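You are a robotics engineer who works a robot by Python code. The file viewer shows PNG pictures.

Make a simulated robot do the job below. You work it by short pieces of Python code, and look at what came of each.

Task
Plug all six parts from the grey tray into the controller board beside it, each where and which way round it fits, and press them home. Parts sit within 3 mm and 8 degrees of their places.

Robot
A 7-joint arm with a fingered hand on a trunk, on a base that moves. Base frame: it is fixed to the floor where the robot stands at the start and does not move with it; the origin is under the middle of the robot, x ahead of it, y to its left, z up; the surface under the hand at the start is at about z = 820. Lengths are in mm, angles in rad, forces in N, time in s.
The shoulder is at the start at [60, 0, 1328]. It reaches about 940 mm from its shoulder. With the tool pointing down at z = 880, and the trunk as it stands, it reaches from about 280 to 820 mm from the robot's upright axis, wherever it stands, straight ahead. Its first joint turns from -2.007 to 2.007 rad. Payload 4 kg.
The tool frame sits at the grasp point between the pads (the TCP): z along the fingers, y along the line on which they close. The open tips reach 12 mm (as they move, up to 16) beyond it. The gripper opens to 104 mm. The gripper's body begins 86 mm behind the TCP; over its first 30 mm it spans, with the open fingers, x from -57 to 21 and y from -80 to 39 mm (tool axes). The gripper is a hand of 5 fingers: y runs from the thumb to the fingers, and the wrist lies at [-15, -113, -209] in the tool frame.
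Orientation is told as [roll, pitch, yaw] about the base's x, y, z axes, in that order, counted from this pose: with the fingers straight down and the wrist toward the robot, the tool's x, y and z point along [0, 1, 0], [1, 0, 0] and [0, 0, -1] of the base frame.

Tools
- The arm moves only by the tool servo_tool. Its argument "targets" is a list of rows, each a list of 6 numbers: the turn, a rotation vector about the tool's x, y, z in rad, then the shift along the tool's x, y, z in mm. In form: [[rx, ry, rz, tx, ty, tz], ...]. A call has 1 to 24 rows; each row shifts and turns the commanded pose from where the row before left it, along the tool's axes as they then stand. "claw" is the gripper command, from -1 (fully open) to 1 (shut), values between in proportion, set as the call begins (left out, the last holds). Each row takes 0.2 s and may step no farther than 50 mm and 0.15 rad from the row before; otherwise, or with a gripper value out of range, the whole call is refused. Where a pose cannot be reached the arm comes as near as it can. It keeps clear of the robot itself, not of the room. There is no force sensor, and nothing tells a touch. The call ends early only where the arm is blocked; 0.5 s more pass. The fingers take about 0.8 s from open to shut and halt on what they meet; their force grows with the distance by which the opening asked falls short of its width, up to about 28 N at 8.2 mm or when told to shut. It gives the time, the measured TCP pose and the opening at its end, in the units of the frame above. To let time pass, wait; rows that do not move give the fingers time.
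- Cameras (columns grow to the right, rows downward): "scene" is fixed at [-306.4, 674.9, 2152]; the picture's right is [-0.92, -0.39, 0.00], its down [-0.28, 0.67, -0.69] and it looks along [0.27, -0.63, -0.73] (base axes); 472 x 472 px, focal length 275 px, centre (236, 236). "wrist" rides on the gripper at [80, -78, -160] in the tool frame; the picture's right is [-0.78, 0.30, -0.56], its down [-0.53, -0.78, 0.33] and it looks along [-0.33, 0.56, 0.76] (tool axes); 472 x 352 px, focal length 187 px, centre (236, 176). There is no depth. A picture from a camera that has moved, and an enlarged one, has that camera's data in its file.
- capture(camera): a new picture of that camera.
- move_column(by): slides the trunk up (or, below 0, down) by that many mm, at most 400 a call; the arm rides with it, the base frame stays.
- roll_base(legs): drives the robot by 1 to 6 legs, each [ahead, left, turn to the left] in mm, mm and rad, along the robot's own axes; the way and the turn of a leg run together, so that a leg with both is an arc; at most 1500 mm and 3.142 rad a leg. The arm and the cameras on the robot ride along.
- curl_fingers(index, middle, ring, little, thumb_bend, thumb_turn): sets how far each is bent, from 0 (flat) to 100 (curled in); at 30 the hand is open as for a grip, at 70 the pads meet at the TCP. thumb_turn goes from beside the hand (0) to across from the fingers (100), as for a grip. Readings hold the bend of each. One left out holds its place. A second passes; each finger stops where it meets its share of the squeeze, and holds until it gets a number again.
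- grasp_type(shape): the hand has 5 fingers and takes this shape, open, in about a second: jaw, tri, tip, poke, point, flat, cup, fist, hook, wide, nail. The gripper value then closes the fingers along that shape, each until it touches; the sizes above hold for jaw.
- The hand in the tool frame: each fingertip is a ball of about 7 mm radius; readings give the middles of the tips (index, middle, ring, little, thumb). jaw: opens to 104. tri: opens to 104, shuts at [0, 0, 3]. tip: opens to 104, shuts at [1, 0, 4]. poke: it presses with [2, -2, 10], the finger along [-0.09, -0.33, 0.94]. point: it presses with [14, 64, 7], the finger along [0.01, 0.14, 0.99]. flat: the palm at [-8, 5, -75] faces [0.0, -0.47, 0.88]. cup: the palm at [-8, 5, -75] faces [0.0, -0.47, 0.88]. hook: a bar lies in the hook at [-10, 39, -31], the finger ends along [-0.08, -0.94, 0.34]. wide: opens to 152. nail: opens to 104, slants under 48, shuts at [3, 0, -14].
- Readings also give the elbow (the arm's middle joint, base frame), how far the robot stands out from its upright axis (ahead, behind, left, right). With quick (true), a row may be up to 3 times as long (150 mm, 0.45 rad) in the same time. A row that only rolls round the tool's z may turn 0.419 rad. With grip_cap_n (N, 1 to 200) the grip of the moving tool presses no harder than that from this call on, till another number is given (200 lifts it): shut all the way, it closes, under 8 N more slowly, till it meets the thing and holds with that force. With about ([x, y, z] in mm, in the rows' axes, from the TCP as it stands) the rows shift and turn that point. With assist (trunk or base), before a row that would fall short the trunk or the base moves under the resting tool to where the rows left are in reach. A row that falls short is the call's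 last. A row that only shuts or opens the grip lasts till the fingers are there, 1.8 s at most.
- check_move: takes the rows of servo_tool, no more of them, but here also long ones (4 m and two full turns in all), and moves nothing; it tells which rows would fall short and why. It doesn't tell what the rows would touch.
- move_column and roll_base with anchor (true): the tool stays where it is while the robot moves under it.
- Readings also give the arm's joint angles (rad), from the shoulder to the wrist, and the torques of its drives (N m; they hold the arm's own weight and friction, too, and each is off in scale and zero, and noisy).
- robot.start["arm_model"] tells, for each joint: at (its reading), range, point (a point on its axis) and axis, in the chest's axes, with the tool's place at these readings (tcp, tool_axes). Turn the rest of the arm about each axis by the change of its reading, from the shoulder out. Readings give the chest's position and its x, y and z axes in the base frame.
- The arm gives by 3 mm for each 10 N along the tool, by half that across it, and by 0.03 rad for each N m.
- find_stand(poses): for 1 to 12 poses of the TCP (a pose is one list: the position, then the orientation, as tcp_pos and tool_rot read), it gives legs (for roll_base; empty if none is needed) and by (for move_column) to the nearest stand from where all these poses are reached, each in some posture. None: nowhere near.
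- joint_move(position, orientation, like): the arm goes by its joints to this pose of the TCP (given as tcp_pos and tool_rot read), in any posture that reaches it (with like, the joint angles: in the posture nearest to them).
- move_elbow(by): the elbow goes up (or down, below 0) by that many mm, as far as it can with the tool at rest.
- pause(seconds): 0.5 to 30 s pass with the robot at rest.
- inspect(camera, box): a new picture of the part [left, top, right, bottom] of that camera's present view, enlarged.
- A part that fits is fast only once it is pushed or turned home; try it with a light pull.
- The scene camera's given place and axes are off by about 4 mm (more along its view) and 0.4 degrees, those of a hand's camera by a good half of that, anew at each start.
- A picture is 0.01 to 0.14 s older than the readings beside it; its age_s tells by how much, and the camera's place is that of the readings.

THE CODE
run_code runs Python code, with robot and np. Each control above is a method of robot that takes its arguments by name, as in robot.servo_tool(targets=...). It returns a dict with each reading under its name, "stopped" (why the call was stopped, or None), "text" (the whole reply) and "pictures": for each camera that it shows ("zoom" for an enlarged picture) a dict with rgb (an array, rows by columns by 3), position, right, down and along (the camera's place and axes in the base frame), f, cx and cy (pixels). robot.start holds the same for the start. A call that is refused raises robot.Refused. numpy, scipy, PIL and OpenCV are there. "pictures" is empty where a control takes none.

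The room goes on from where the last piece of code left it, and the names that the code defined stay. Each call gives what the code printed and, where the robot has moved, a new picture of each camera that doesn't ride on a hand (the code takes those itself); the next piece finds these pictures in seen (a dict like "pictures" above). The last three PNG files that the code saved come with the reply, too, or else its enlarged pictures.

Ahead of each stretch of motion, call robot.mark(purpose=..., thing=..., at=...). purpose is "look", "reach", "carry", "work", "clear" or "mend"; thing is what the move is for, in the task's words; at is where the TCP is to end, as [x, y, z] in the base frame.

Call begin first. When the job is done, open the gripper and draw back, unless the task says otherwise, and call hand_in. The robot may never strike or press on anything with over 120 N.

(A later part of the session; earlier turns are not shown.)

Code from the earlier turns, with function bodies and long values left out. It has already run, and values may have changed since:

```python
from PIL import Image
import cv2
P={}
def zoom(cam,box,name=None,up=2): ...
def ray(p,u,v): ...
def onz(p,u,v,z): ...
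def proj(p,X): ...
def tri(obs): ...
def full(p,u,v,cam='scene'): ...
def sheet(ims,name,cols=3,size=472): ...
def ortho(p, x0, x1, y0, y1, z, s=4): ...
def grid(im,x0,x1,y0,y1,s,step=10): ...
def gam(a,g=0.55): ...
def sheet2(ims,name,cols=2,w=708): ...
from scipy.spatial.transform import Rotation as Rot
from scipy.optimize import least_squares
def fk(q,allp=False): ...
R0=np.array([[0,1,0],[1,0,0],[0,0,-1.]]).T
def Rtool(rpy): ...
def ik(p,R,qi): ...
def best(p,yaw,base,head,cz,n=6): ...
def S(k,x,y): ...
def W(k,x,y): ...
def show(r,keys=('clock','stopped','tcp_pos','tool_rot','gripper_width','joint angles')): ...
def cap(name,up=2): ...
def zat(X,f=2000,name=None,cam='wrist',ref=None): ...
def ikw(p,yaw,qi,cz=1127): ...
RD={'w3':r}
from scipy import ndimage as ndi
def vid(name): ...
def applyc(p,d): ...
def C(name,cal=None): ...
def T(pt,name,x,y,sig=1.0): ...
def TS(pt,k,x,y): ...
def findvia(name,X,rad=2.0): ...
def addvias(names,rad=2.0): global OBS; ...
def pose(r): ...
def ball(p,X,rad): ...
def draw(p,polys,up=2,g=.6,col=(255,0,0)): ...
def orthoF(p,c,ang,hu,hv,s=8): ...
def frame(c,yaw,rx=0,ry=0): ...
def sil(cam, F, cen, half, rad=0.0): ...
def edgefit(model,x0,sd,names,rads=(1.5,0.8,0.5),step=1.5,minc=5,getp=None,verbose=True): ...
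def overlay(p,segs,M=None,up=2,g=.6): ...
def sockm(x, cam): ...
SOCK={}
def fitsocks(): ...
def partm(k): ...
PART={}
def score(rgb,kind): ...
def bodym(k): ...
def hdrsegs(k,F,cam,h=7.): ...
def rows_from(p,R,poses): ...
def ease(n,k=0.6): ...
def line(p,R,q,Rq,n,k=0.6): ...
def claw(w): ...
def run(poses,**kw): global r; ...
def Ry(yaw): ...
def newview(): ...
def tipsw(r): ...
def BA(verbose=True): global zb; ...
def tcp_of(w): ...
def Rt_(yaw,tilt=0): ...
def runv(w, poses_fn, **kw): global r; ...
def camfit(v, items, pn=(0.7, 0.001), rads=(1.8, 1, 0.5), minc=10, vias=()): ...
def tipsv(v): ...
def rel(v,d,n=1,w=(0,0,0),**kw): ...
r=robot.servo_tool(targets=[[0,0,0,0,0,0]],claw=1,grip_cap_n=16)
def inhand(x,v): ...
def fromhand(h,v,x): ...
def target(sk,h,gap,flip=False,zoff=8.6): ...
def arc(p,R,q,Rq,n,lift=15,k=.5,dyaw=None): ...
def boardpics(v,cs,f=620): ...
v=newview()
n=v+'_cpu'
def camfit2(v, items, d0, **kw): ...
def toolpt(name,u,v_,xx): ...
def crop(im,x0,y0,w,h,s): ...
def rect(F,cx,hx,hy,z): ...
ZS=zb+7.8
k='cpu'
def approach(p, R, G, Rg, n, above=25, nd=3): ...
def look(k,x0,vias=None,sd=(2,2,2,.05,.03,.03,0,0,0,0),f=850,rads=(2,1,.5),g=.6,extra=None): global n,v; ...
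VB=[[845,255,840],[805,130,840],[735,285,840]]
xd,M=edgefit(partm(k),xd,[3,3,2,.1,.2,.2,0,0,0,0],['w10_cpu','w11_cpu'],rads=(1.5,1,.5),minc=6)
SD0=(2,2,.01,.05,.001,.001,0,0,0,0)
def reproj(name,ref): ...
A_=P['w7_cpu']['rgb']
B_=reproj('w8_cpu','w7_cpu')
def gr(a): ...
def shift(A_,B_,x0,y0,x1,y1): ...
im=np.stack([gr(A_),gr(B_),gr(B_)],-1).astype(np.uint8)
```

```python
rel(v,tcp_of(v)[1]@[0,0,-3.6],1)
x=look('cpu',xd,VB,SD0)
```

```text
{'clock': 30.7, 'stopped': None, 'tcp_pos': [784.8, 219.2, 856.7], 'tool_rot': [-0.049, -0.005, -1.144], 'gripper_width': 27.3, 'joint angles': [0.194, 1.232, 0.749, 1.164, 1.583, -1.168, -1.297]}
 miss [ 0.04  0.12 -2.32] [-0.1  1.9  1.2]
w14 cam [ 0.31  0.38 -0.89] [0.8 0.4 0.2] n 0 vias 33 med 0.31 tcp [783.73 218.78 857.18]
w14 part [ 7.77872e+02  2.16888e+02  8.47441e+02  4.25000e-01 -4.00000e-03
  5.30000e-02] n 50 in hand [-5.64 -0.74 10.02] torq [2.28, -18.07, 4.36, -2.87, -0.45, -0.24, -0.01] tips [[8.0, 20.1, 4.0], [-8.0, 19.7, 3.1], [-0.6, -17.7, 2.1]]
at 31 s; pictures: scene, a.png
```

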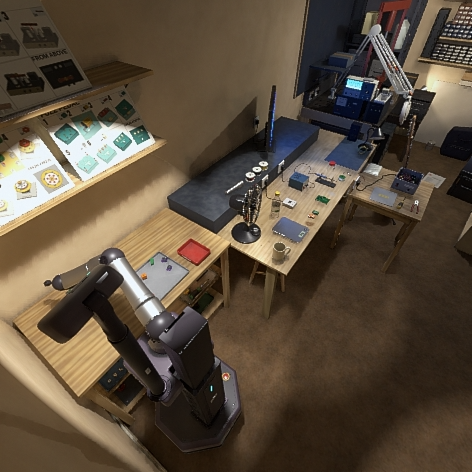

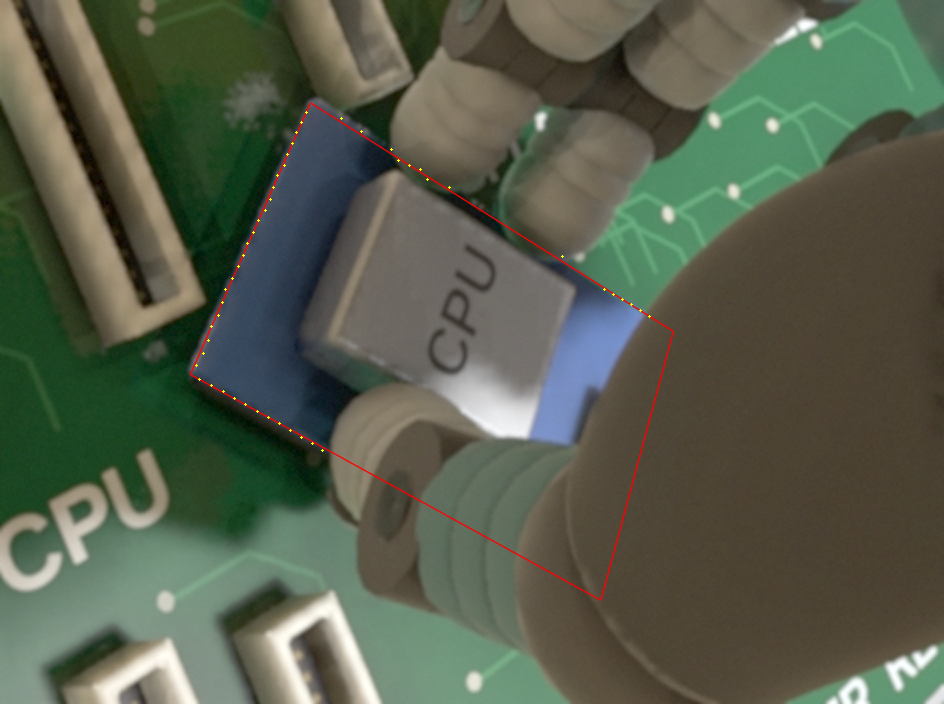

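```python
r=robot.servo_tool(targets=[[0,0,0,0,0,0]],claw=1,grip_cap_n=6);show(r)
x=look('cpu',x,VB,SD0)
```

```text
{'clock': 31.6, 'stopped': None, 'tcp_pos': [784.8, 218.8, 857.2], 'tool_rot': [-0.05, -0.007, -1.146], 'gripper_width': 22.8, 'joint angles': [0.194, 1.232, 0.749, 1.164, 1.583, -1.169, -1.295]}
w15 cam [ 0.33  0.46 -0.9 ] [0.8 0.4 0.2] n 0 vias 31 med 0.32 tcp [783.71 218.31 857.71]
w15 part [ 7.77684e+02  2.16658e+02  8.47442e+02  4.13000e-01 -4.00000e-03
  5.30000e-02] n 47 in hand [-5.67 -1.05 10.54] torq [1.5, -16.66, 4.49, -2.84, -0.4, -0.07, 0.06] tips [[9.7, 16.2, 3.4], [-9.1, 18.9, 4.8], [-0.1, -17.7, 3.4]]
at 32 s; pictures: scene, a.png
```

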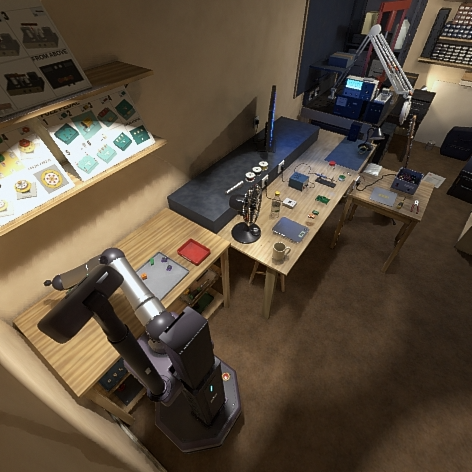

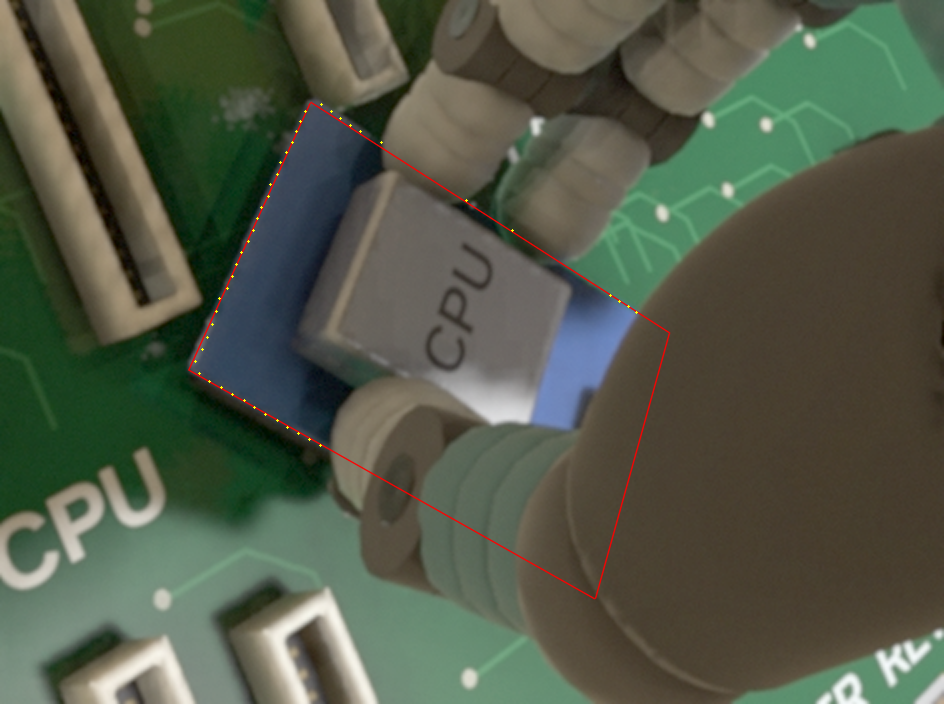

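```python
h=inhand(x,v);xh=x.copy()
robot.mark(purpose='carry',thing='CPU module',at=[832,250.5,862])
runv(v,lambda p,R:[(p+[0,0,z_],R) for z_ in(1.5,4,9,14,16)])
def lookh(k,h,xh,vias=VB,sd=(2,2,.7,.05,.02,.02,0,0,0,0),sock=None,f=850,g=.6,rads=(2,1,.5),socks=()):
    global v,n
    v=newview();n=v+'_'+k;zat(fromhand(h,v,xh)[:3]+[0,0,0],f,n,ref=P[v])
    if vias is not None:
        camfit(v,[],pn=(.9,.001),rads=(1.8,1.2,.8),vias=boardpics(v,vias)+[n])
    x0=fromhand(h,v,xh)
    x,M=edgefit(partm(k),x0,sd,[n],rads=rads,minc=6,verbose=False);p=C(n)
    print(v,'part',np.round(x[:3],2).tolist(),np.round(x[3:6],4).tolist(),'n',len(M[n]),'in hand',inhand(x,v)[0].round(2),'moved',np.round(x-x0,3)[:6].tolist(),'torq',r['joint torques'],'tips',np.array(r['fingertips'])[[0,1,4]].tolist())
    ex=sockm(SOCK[sock],p['position']) if sock else []
    if sock:
        d=np.r_[x[:2]-SOCK[sock][:2],0];print('  off socket u,v',round(d@UB,2),round(d@VBv,2),'underside over rim',round(x[2]+ZOFF[k]-ZS,2),'yaw',round((x[3]-YB+np.pi/2)%np.pi-np.pi/2,4))
    Image.fromarray(overlay(p,partm(k)(x,p['position'])+ex,M[n],g=g)).save('a.png');return x
YB=-0.2455;UB=np.array([np.cos(YB),np.sin(YB),0]);VBv=np.array([-np.sin(YB),np.cos(YB),0])
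ZOFF={'cpu':-1.35,'disp':-1.45,'a':-.7,'b':-.7,'relay':-.3,'lim':0}
x=lookh('cpu',h,xh)
```

```text
{'clock': 33.0, 'stopped': None, 'tcp_pos': [784.5, 220.4, 872.6], 'tool_rot': [-0.049, -0.007, -1.145], 'gripper_width': 22.3, 'joint angles': [0.197, 1.206, 0.759, 1.171, 1.599, -1.183, -1.311]}
 miss [ 0.79  2.09 -1.11] [-0.6  0.4  0.9]
w16 cam [ 0.47  0.42 -0.54] [ 1.7  0.4 -0.3] n 0 vias 35 med 0.41 tcp [783.72 220.07 871.86]
w16 part [778.28, 218.93, 861.94] [0.4432, 0.0061, 0.0164] n 50 in hand [-4.92 -1.25 10.18] moved [0.608, 0.501, 0.33, 0.029, 0.008, -0.038] torq [2.2, -20.04, 5.69, -4.1, -0.65, -0.23, 0.02] tips [[9.7, 16.2, 3.4], [-8.2, 19.5, 4.6], [-0.1, -17.7, 3.4]]
at 33 s; pictures: scene, a.png
```

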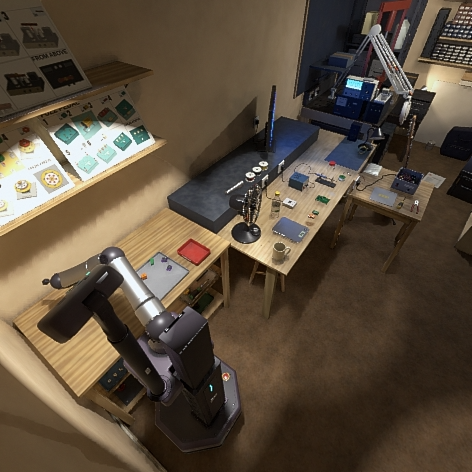

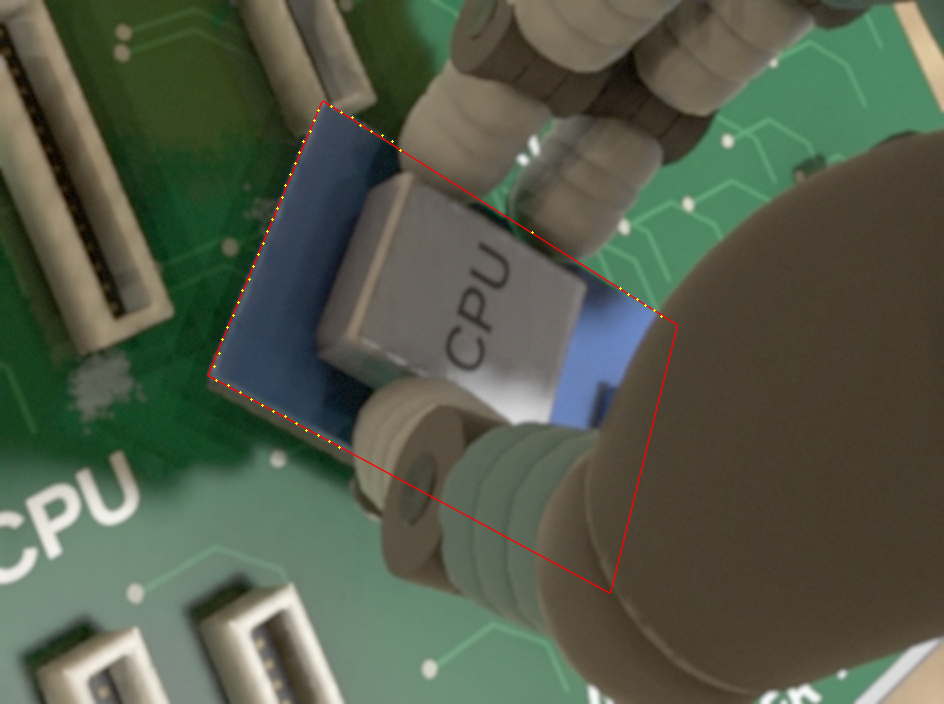

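```python
h=inhand(x,v);xh=x.copy()
def target(sk,k,h,gap,flip=False):
    # gap: pin ends over the rims
    s=SOCK[sk];Rp=Rot.from_euler('z',YB+(np.pi if flip else 0)).as_matrix()
    R=Rp@h[1].T;return np.array([s[0],s[1],ZS+gap+7-ZOFF[k]])-R@h[0],R
q,Rq=target('cpu','cpu',h,3.5);print(q,Rot.from_matrix(Rq@R0.T).as_euler('xyz'))
runv(v,lambda p,R:arc(p,R,q,Rq,7,lift=2))
VB=[[845,255,840],[805,130,840],[745,290,840]]
x=lookh('cpu',h,xh,VB,sock='cpu',f=760)
```

```text
[831.49647396 249.5238247  868.62935437] [-0.03296606 -0.01027218 -1.83398605]
{'clock': 35.1, 'stopped': None, 'tcp_pos': [830.4, 249.3, 870.4], 'tool_rot': [-0.034, -0.01, -1.81], 'gripper_width': 22.3, 'joint angles': [-0.253, 1.632, 0.747, 0.021, 1.768, -1.696, -1.328]}
 miss [-1.1  -0.22  1.77] [ 0.5  0.9 24. ]
w17 cam [-0.35 -0.31  0.43] [ 2.  -0.3 -1.3] n 0 vias 17 med 0.41 tcp [829.99 249.06 869.37]
w17 part [825.27, 251.43, 859.59] [-0.2145, -0.0014, -0.0124] n 54 in hand [-4.82 -1.29  9.93] moved [0.118, 0.01, 0.239, 0.006, -0.002, -0.014] torq [0.75, -22.0, -0.04, -4.59, -0.93, -0.14, 0.02] tips [[9.7, 16.2, 3.4], [-8.2, 19.5, 4.6], [-0.1, -17.7, 3.4]]
  off socket u,v -1.27 -0.91 underside over rim 11.48 yaw 0.031
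at 35 s; pictures: scene, a.png
```

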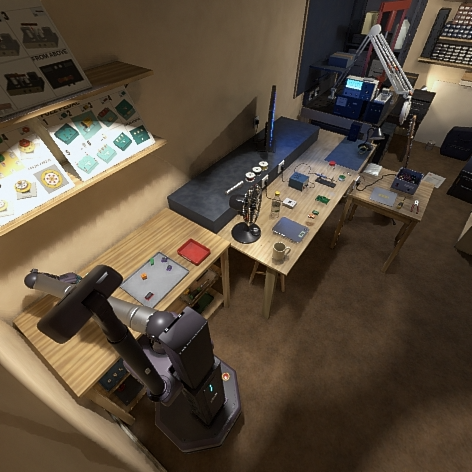

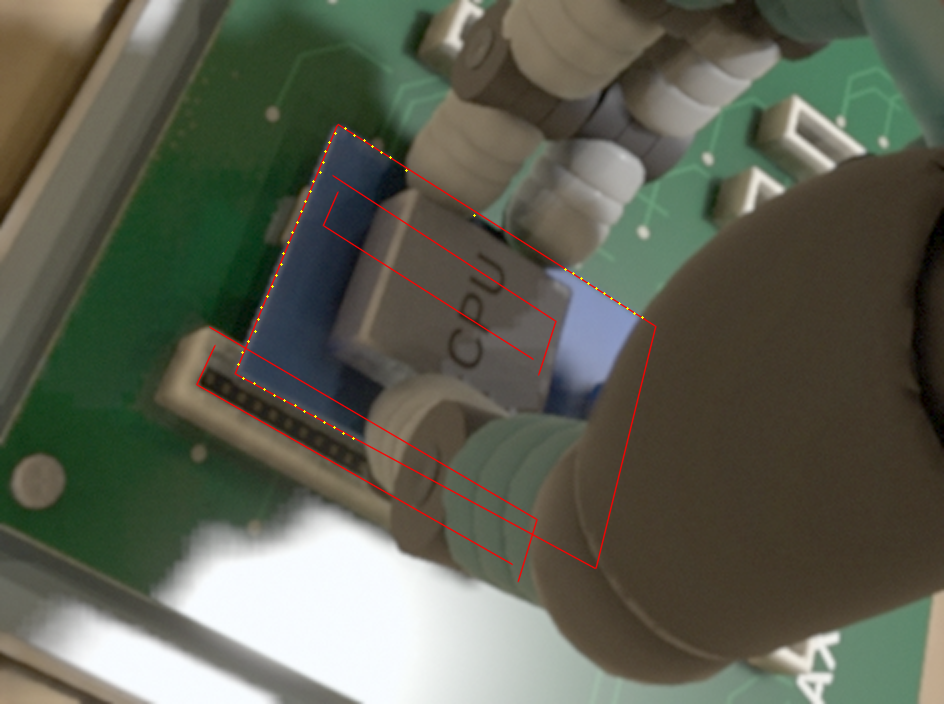

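```python
pf=C('s_floor')
def onplane(p,u,v_,nrm,d):
    dd=ray(p,u,v_);return p['position']+dd*(d-p['position']@nrm)/(dd@nrm)
for nm,(a,b) in {'foot front':(268,652),'foot front left':(243,683)}.items():
    X=onz(pf,a/2,b/2,0);print(nm,round(X@UB),round(X@VBv))
Xf=onz(pf,134,326,0)
X=onplane(pf,225/2,607/2,VBv,Xf@VBv);print('shelf edge at leg',round(X@UB),X[2].round())
X2=onz(pf,740/2,0,X[2]);print('shelf edge far',round(X2@UB),round(X2@VBv))
X=onz(pf,430/2,935/2,0);print('side wall foot',round(X@UB),round(X@VBv))
cp=np.array(r['chest position']);print('base',cp@UB,cp@VBv,r['robot x, y, heading'],r['stands out'])
p,R=tcp_of(v);wr=p+R@[-15,-113.5,-209.2];print('wrist',wr@UB,wr@VBv,wr[2])
```

```text
foot front 293 697
foot front left 292 733
shelf edge at leg 361 16.0
shelf edge far 369 -228
side wall foot -32 758
base 4.583494845378776 372.99797797709624 [95.1, 360.7, -0.236] [786.0, 276.0, 276.0, 276.0]
wrist 735.8594437849606 558.7893065595686 1077.8381692806317
at 35 s; pictures: none, as the robot has not moved
```

```python
h=inhand(x,v);xh=x.copy()
r=robot.roll_base(legs=[[8,45,0]],anchor=True);show(r);print(r['robot x, y, heading'])
x=lookh('cpu',h,xh,VB,sock='cpu',f=760)
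```

```text
{'clock': 36.8, 'stopped': None, 'tcp_pos': [830.5, 247.6, 871.5], 'tool_rot': [-0.034, -0.012, -1.809], 'gripper_width': 22.3, 'joint angles': [-0.049, 1.457, 0.705, 0.463, 1.817, -1.613, -1.164]}
[110.7, 402.7, -0.235]
w18 cam [-0.49  0.33 -0.35] [-0.7  0.3  0.8] n 0 vias 19 med 0.34 tcp [829.41 247.45 870.16]
w18 part [824.82, 249.76, 860.43] [-0.2149, -0.0, -0.0141] n 53 in hand [-4.68 -1.29  9.87] moved [0.137, -0.034, 0.057, 0.0, 0.005, -0.001] torq [1.2, -22.36, 2.46, -4.71, -0.81, -0.36, 0.07] tips [[9.7, 16.2, 3.4], [-8.2, 19.5, 4.6], [-0.1, -17.7, 3.4]]
  off socket u,v -1.31 -2.64 underside over rim 12.32 yaw 0.0306
at 37 s; pictures: scene, a.png
```

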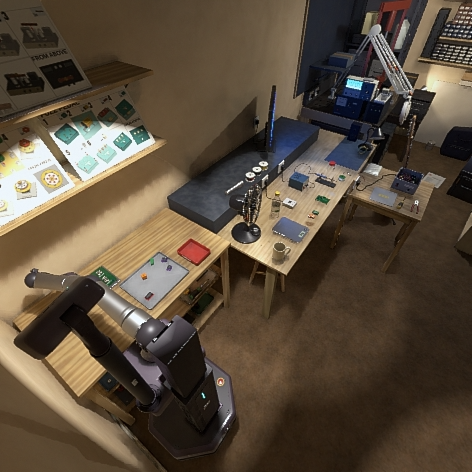

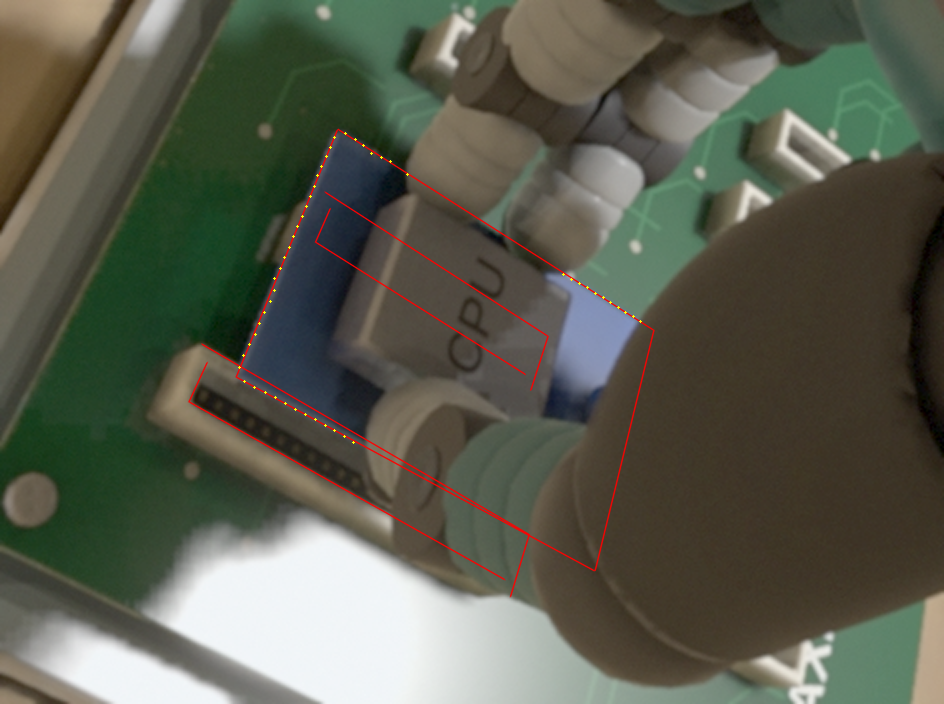

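```python
xh=x.copy();xh[5]*=.5;h=inhand(xh,v)
q,Rq=target('cpu','cpu',h,2.2)
runv(v,lambda p,R:line(p,R,q,Rq,2))
x=lookh('cpu',h,xh,VB,sock='cpu',f=760)
```

```text
{'clock': 37.7, 'stopped': None, 'tcp_pos': [832.0, 249.3, 867.7], 'tool_rot': [-0.039, -0.013, -1.835], 'gripper_width': 22.3, 'joint angles': [-0.075, 1.489, 0.705, 0.389, 1.822, -1.639, -1.176]}
 miss [ 0.69 -0.23  0.7 ] [-0.3 -1.6  4.8]
w19 cam [-0.47 -0.47 -0.46] [ 0.7  0.4 -1.1] n 0 vias 20 med 0.27 tcp [830.87 250.13 867.44]
w19 part [826.36, 252.73, 857.99] [-0.2415, -0.001, -0.0117] n 54 in hand [-4.68 -1.43  9.61] moved [0.049, 0.14, 0.254, 0.0, -0.002, -0.009] torq [0.93, -21.73, 2.03, -4.68, -0.85, -0.31, 0.04] tips [[9.7, 16.2, 3.4], [-8.2, 19.5, 4.6], [-0.1, -17.7, 3.4]]
  off socket u,v -0.53 0.62 underside over rim 9.88 yaw 0.004
at 38 s; pictures: scene, a.png
```

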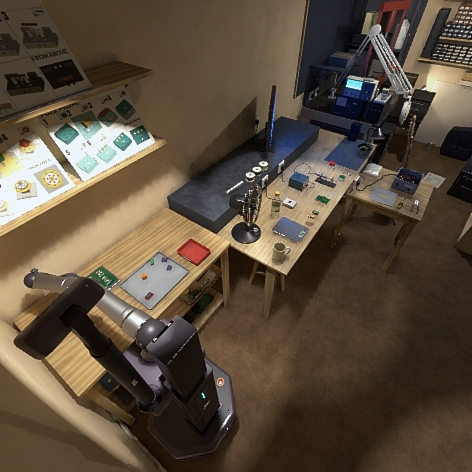

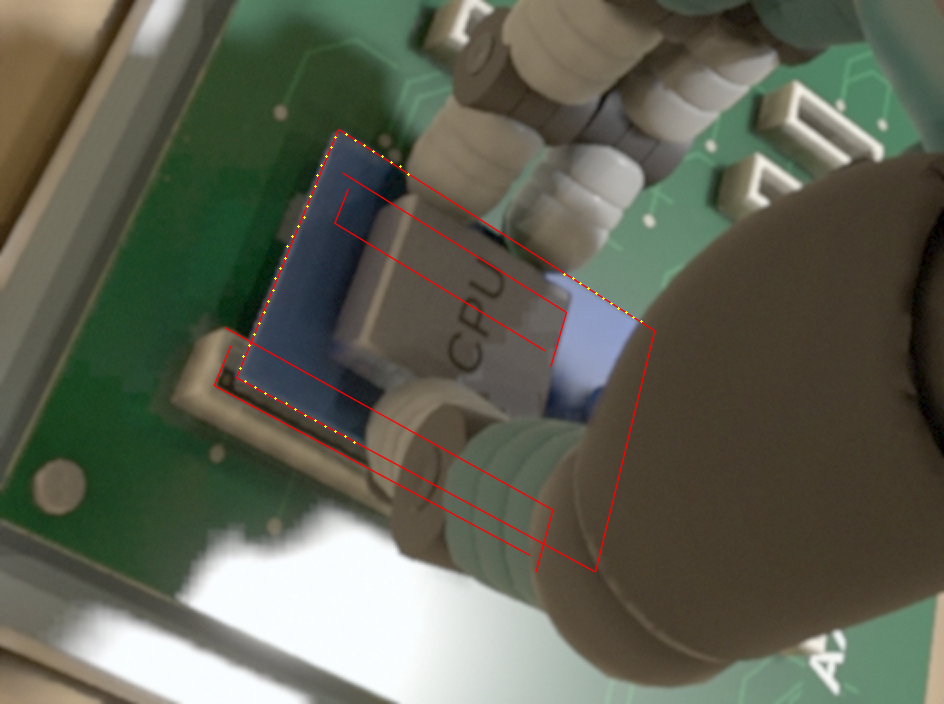

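```python
def corner(k,x,sk,loc,f=2400,g=.45,name='b.png'):
    o,Rp=frame(x[:3],x[3],x[4],x[5]);m=v+'_z';zat(o+Rp@loc,f,m,ref=P[v]);p=C(m)
    segs=hdrsegs(k,(o+Rp@[0,0,ZOFF[k]],Rp),p['position'])
    a=draw(p,[proj(p,np.array(s[1:3])) for s in segs],g=g)
    for s in sockm(SOCK[sk],p['position']):
        cv2.polylines(a,[np.round((proj(p,np.array(s[1:3]))*2-.5)*16).astype(np.int32)],False,(0,255,255),1,cv2.LINE_AA,4)
    Image.fromarray(np.vstack([a,draw(p,[],g=g)])).save(name)
HD={'cpu':(28,51,37),'disp':(38,25,15),'relay':(14,23,13),'a':(19,29,19),'b':(19,29,19),'lim':(10.5,37,27)}
def hdrsegs(k,F,cam,h=7.):
    sp,L1,L2=HD[k]
    return sil(cam,F,[0,sp/2,-h/2],[L1/2,2.,h/2])+sil(cam,F,[0,-sp/2,-h/2],[L2/2,2.,h/2])
corner('cpu',x,'cpu',[20,16,-6])
```

```text
at 38 s; pictures: b.png
```

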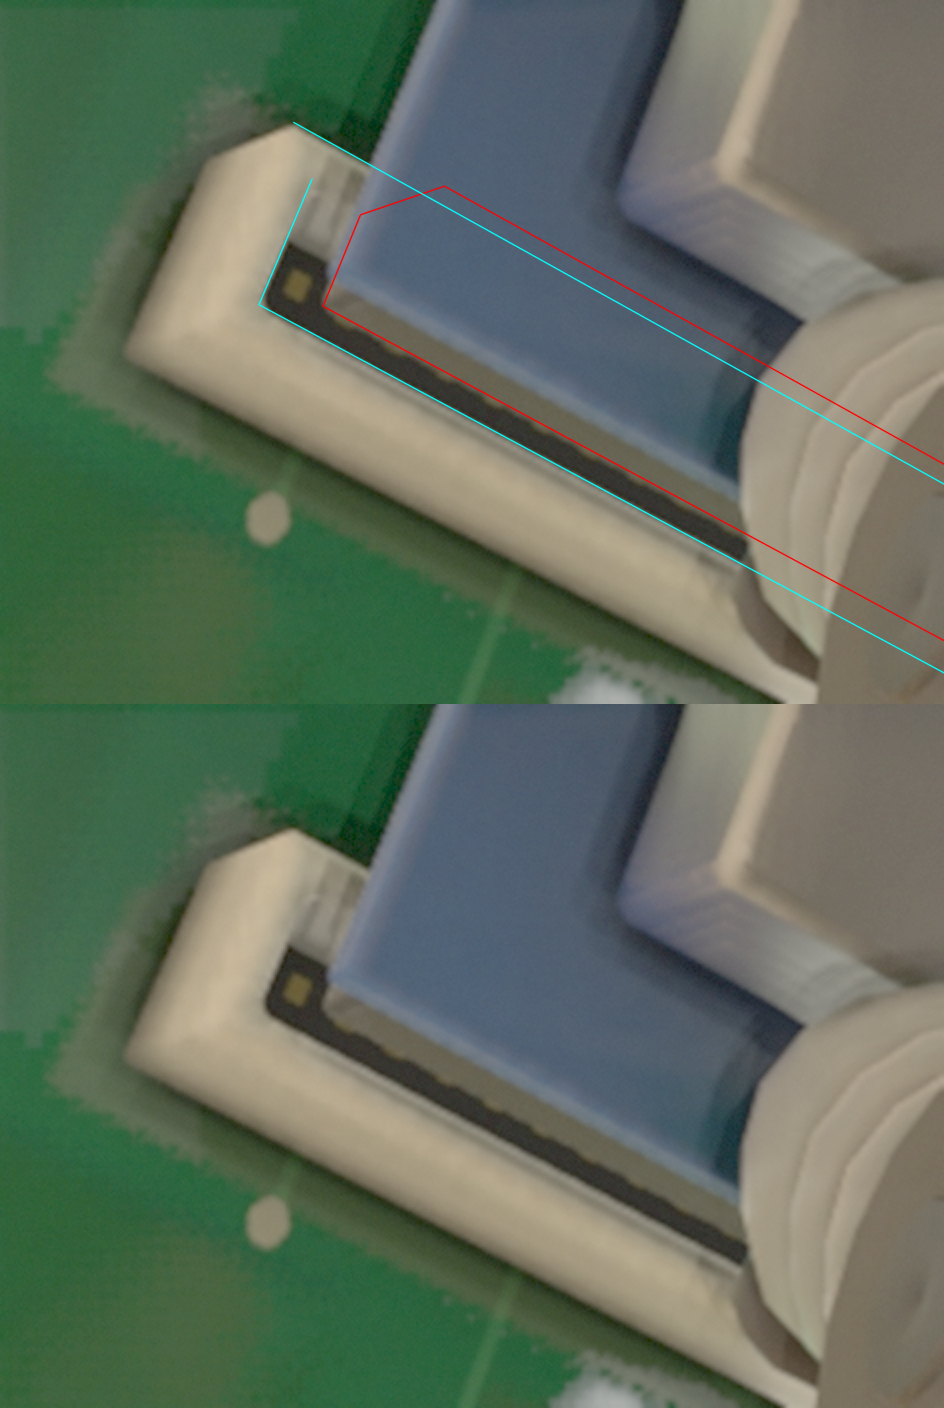

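```python
x1=x.copy();x1[8]=1.5;x1[2]-=1.2+.6
x1,M=edgefit(partm('cpu'),x1,[2,2,.5,.05,.01,.01,0,0,0,0],[n,v+'_z'],rads=(1,.6,.4),minc=6)
d=np.r_[x1[:2]-SOCK['cpu'][:2],0];print(d@UB,d@VBv,x1[2]-ZS,x1[3]-YB,inhand(x1,v)[0])
```

```text
n 75 med 0.039 x [825.439, 252.305, 855.903, -0.246, 0.009, -0.006, 57.967, 35.902, 1.5, 0.0]
-1.3186399145354988 -0.017338770191484793 9.143341111431141 -0.0008398314262612061 [-5.37897181 -0.80857755 11.73801738]
at 38 s; pictures: none, as the robot has not moved
```

```python
robot.mark(purpose='work',thing='CPU module',at=[832.5,249.5,858])
d=1.05*UB-.15*VBv
runv(v,lambda p,R:[(p+d+[0,0,-z_],R) for z_ in(0.5,2,4,6)])
x=lookh('cpu',h,xh,VB,sock='cpu',f=760)
corner('cpu',x,'cpu',[20,16,-4])
```

```text
{'clock': 38.7, 'stopped': None, 'tcp_pos': [833.9, 248.6, 863.0], 'tool_rot': [-0.038, -0.015, -1.84], 'gripper_width': 21.6, 'joint angles': [-0.084, 1.506, 0.703, 0.358, 1.819, -1.639, -1.189]}
 miss [ 2.04 -1.13  1.56] [-3.2  1.4 -4. ]
w20 cam [ 0.72 -0.98 -1.3 ] [ 1.   0.6 -0.4] n 0 vias 22 med 0.18 tcp [832.32 249.15 864.25]
w20 part [827.79, 251.85, 854.47] [-0.2393, 0.0015, 0.0128] n 54 in hand [-4.72 -1.54  9.94] moved [0.021, 0.255, -0.073, 0.004, 0.002, 0.016] torq [1.61, -18.59, 1.93, -3.69, -0.46, -0.01, -0.05] tips [[9.0, 15.7, 2.9], [-8.2, 19.5, 4.6], [-0.1, -17.7, 3.4]]
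  off socket u,v 1.07 0.11 underside over rim 6.36 yaw 0.0062
at 39 s; pictures: scene, a.png, b.png
```

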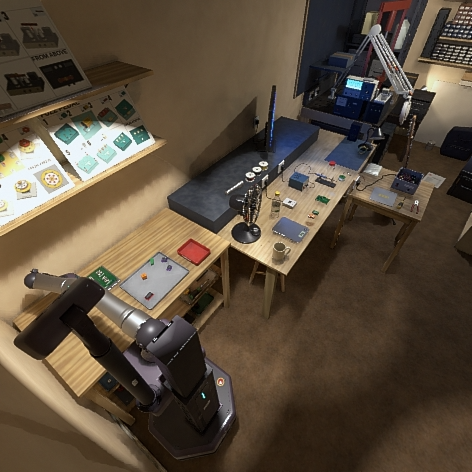

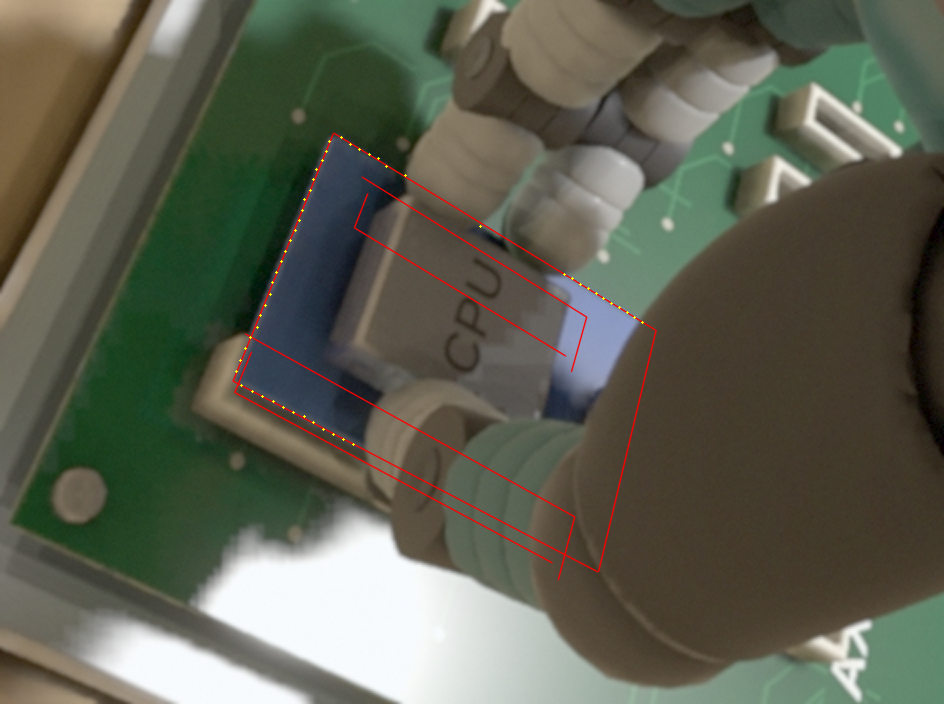

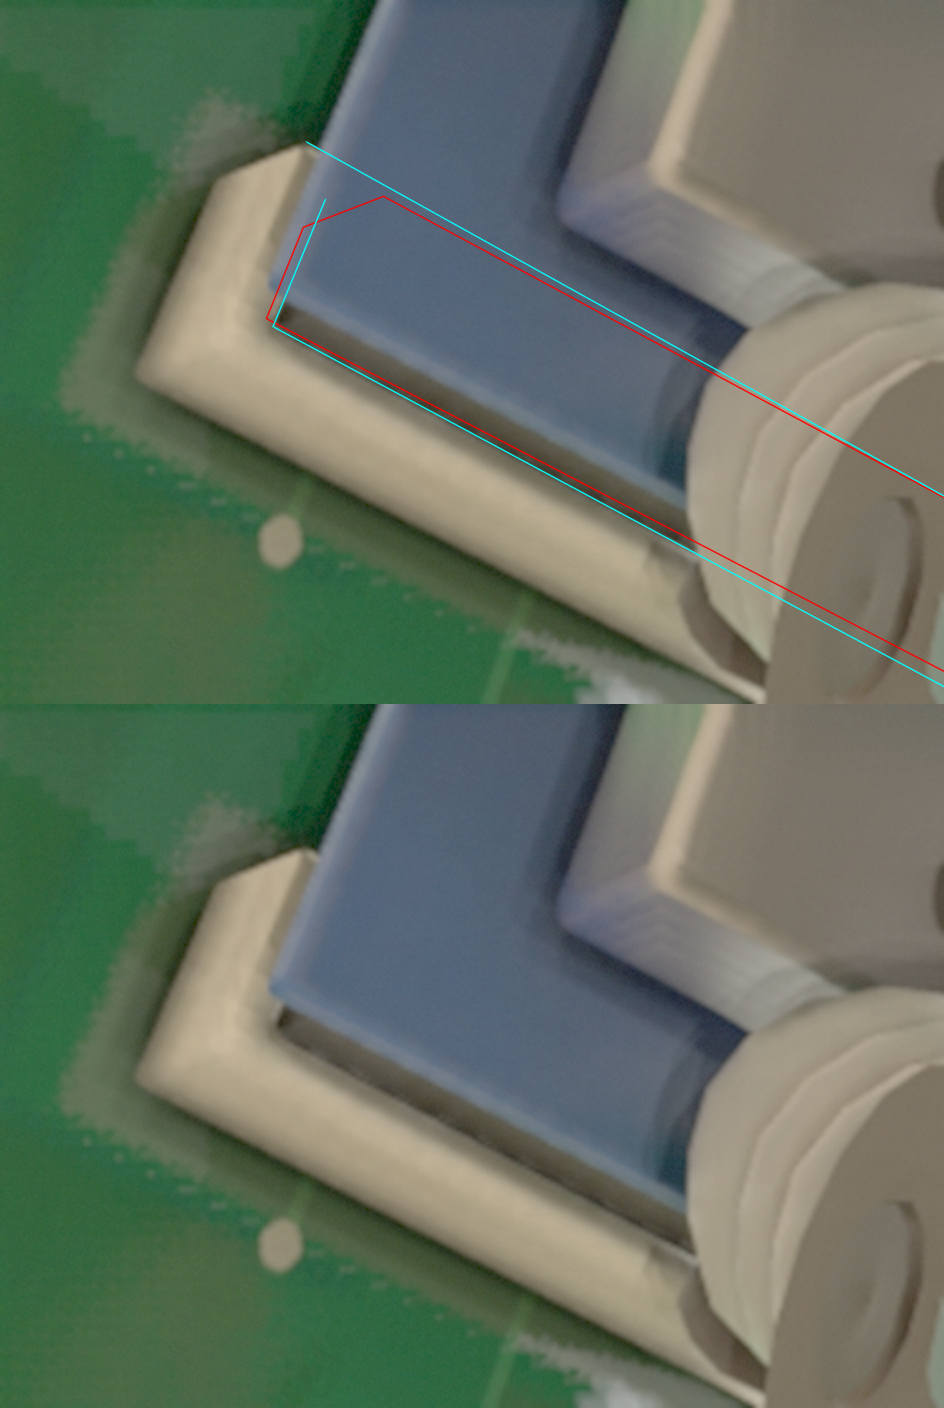

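```python
for zsd in(.5,.01):
    x1=x.copy();x1[8]=1.5;x1[2]=ZS+6.6
    x1,M=edgefit(partm('cpu'),x1,[2,2,zsd,.05,.02,.02,0,0,0,0],[n,v+'_z'],rads=(1,.6,.4),minc=6)
    d=np.r_[x1[:2]-SOCK['cpu'][:2],0];print(d@UB,d@VBv,x1[2]-ZS,x1[3]-YB,inhand(x1,v)[0])
o=orthoF(C(v+'_z'),[*SOCK['cpu'][:2],ZS]+20*UB+14*VBv,YB,11,8,40)
o=gam(o,.4).copy()
for uu in(26.3,28):cv2.line(o,(0,int((31-uu)*40)),(30,int((31-uu)*40)),(0,255,255),1)
for vv in(18.5,16.8,11.2,9.5):cv2.line(o,(int((22-vv)*40),0),(int((22-vv)*40),30),(0,255,255),1)
Image.fromarray(o).save('a.png')
z=zoom('scene',[55,240,135,320],'s_f2')
```

```text
n 72 med 0.025 x [827.086, 251.759, 853.159, -0.25, 0.023, 0.033, 57.967, 35.902, 1.5, 0.0]
0.4114395845378277 -0.1470040289856335 6.39904356057616 -0.00474567944601012 [-5.32716999 -1.28814958 11.27900993]
n 72 med 0.022 x [827.173, 251.836, 853.36, -0.251, 0.025, 0.035, 57.967, 35.902, 1.5, 0.0]
0.47746467913467033 -0.05142682885689421 6.599909896767599 -0.005536089473803962 [-5.2706851  -1.3823278  11.07460465]
at 39 s; pictures: a.png, s_f2.png
```

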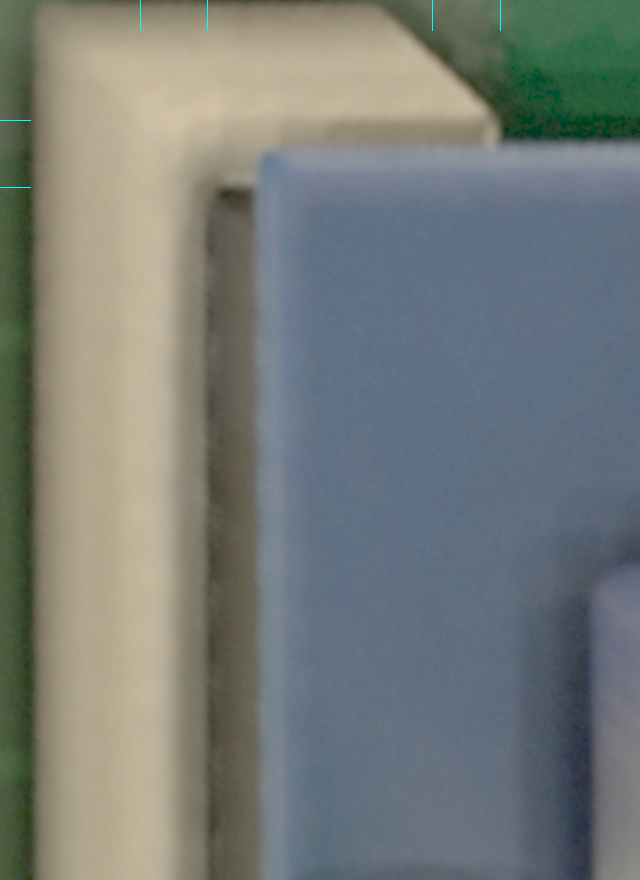

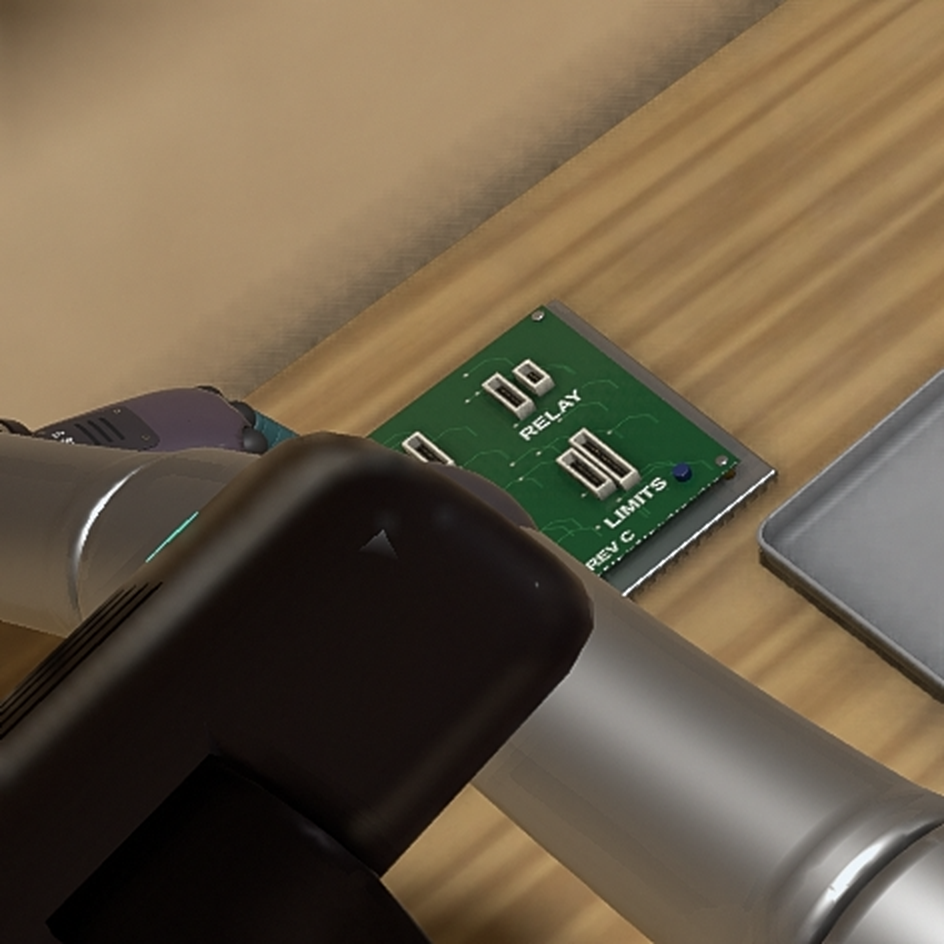

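```python
piv=np.array([*SOCK['cpu'][:2],ZS])+24*UB
def about(p,R,c,a,d=(0,0,0)):
    Z=Rot.from_euler('z',a).as_matrix();return c+Z@(p-c)+np.array(d,float),Z@R
runv(v,lambda p,R:[about(p,R,piv,a,-.3*UB+[0,0,dz]) for a,dz in[(.02,0),(.028,0),(.005,0),(-.02,0),(-.028,0),(-.01,-.3),(0,-.6)]])
xh=x1.copy();h=inhand(xh,v);ZOFF['cpu']=0
x=lookh('cpu',h,xh,VB,sock='cpu',f=760,sd=(2,2,.4,.05,.02,.02,0,0,0,0))
corner('cpu',x,'cpu',[20,16,-4])
```

```text
{'clock': 40.7, 'stopped': None, 'tcp_pos': [832.8, 248.7, 863.1], 'tool_rot': [-0.04, -0.015, -1.839], 'gripper_width': 21.6, 'joint angles': [-0.093, 1.517, 0.703, 0.333, 1.817, -1.646, -1.201]}
 miss [ 0.77 -0.52 -0.55] [-0.4  3.3 -1.7]
w21 cam [ 1.34 -1.06 -0.74] [ 0.2  0.5 -1.1] n 0 vias 22 med 0.2 tcp [832.53 249.28 863.47]
w21 part [827.21, 251.78, 852.59] [-0.2474, 0.0274, 0.0484] n 53 in hand [-5.36 -1.18 11.08] moved [-0.137, -0.177, -0.001, 0.005, 0.004, 0.011] torq [1.73, -18.45, 1.9, -3.53, -0.44, -0.12, -0.04] tips [[9.0, 15.7, 2.9], [-8.2, 19.5, 4.6], [-0.1, -17.7, 3.4]]
  off socket u,v 0.52 -0.09 underside over rim 5.83 yaw -0.0019
at 41 s; pictures: scene, a.png, b.png
```

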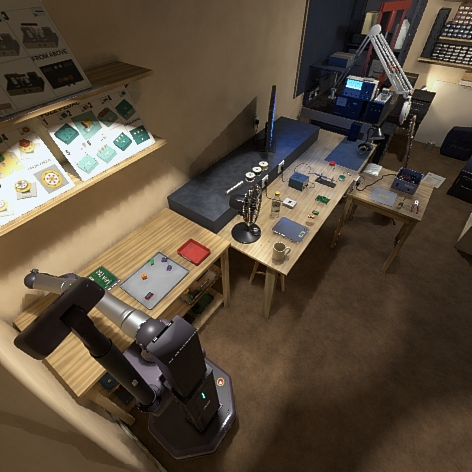

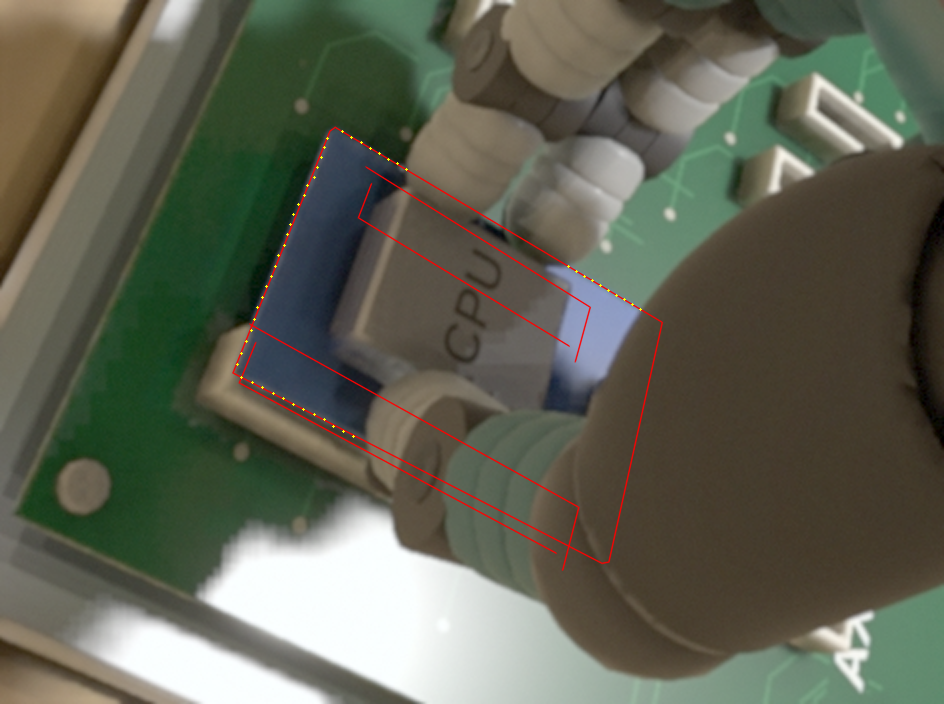

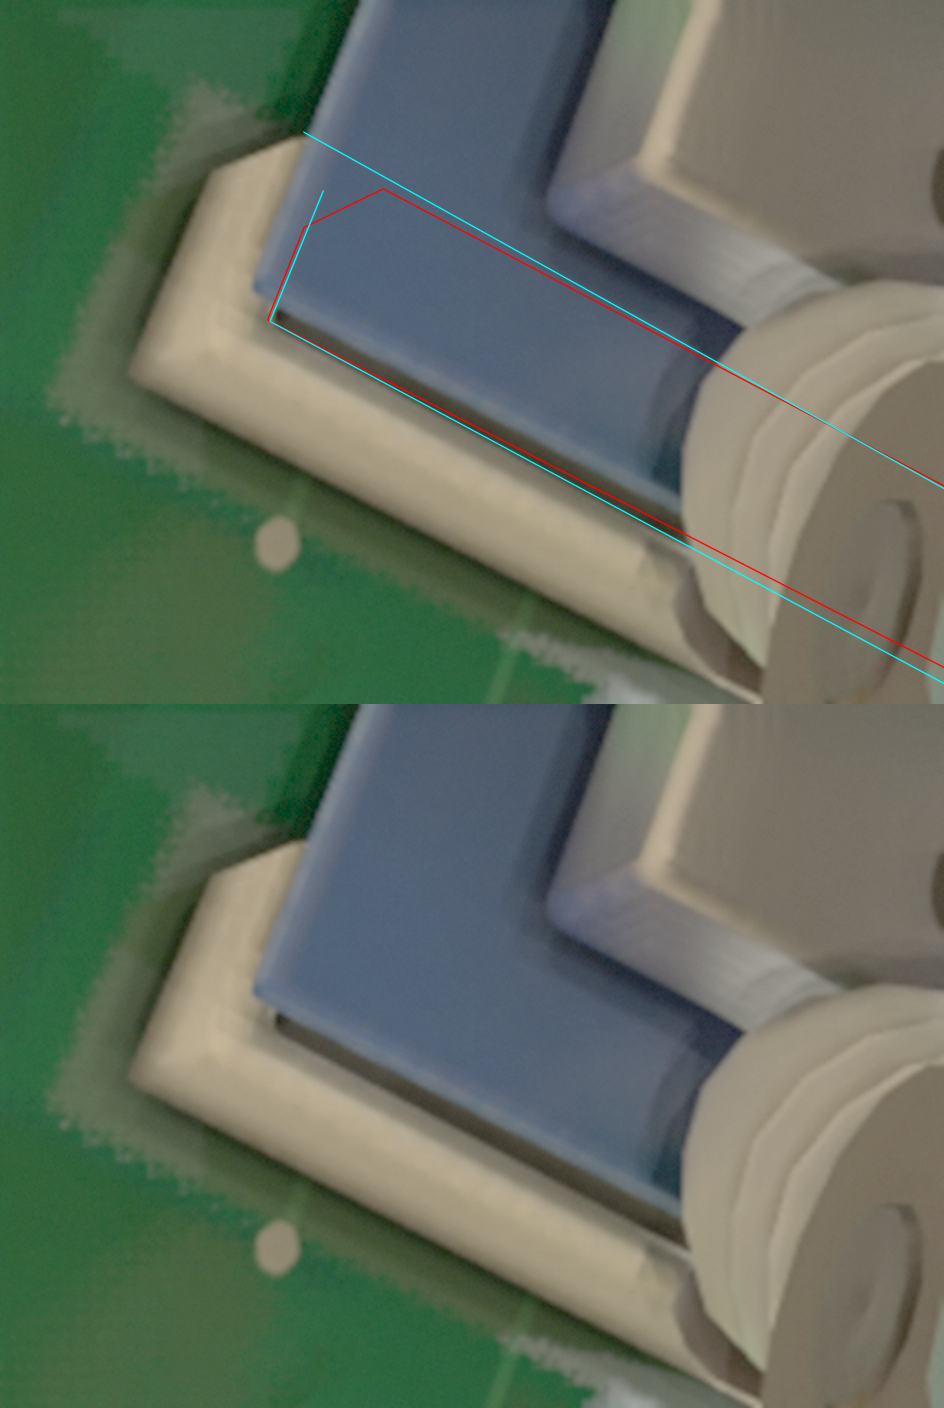

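```python
def patch(p,F,c,hu,hv,s=10):
    o,R=F;a=hu-(np.arange(int(2*hu*s))+.5)/s;b=hv-(np.arange(int(2*hv*s))+.5)/s
    X=o+R@np.array(c,float)+a[:,None,None]*R[:,0]+b[None,:,None]*R[:,1]
    uv=proj(p,X).astype(np.float32);g=np.log(cv2.remap(p['rgb'],uv[...,0]-.5,uv[...,1]-.5,cv2.INTER_CUBIC).astype(np.float32).mean(2)+5)
    return (ndi.gaussian_filter(g,2)-ndi.minimum_filter(ndi.maximum_filter(ndi.gaussian_filter(g,2),15),15)).astype(np.float32)
def match(ref,p,F,c,hu,hv,m=2.,s=10):
    cur=patch(p,F,c,hu+m,hv+m,s);R_=cv2.matchTemplate(cur,ref,cv2.TM_CCOEFF_NORMED);i,j=np.unravel_index(R_.argmax(),R_.shape)
    i=np.clip(i,1,R_.shape[0]-2);j=np.clip(j,1,R_.shape[1]-2)
    sub=lambda a,b,c_:.5*(a-c_)/(a-2*b+c_)
    return np.array([m-(i+sub(*R_[i-1:i+2,j]))/s,m-(j+sub(*R_[i,j-1:j+2]))/s]),R_[i,j]
xt=PART['cpu'].copy();Ft=frame(xt[:3]+[0,0,.3],xt[3])
ref=patch(C('w4_cpu'),Ft,[5.2,0,9],4.5,8.5);ob=[]
for m in['w1_cpu','w2_cpu','w3_cpu','w4_cpu','w5_cpu','w6_cpu']:
    d,sc=match(ref,C(m),Ft,[5.2,0,9],4.5,8.5);print(m,d.round(2),round(sc,2));ob.append((C(m),*proj(C(m),Ft[0]+Ft[1]@[5.2+d[0],d[1],9])))
X,e=tri(ob[:5]);TX=Ft[1].T@(X-Ft[0]);print(TX,e)
# the top face's corners and the board's thickness from the tray views
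x2,_=edgefit(partm('cpu'),np.r_[xt[:2],xt[2]-1.2,xt[3:8],1.5,0],[1,1,1,.02,0,0,1,1,0,0],['w4_cpu','w5_cpu','w6_cpu','w3_cpu'],rads=(.8,.5))
m='w6_cpu';Image.fromarray(gam(crop(P[m]['rgb'],80,130,110,90,8),.6)).save('a.png')
```

```text
w1_cpu [ 0.27 -0.34] 0.98
w2_cpu [0.01 0.09] 1.0
w3_cpu [0.05 0.14] 0.99
w4_cpu [-0. -0.] 1.0
w5_cpu [ 0.04 -0.58] 0.99
w6_cpu [-0.08 -0.1 ] 0.99
[5.48127476 0.15877194 9.70331815] [array([-0. , -0.5]), array([-0.4, -0.7]), array([-0.2, -0.8]), array([-0. , -0.4]), array([-0.3,  1.7])]
n 370 med 0.08 x [569.878, 101.062, 831.973, 2.472, 0.0, 0.0, 57.676, 35.625, 1.5, 0.0]
at 41 s; pictures: a.png
```

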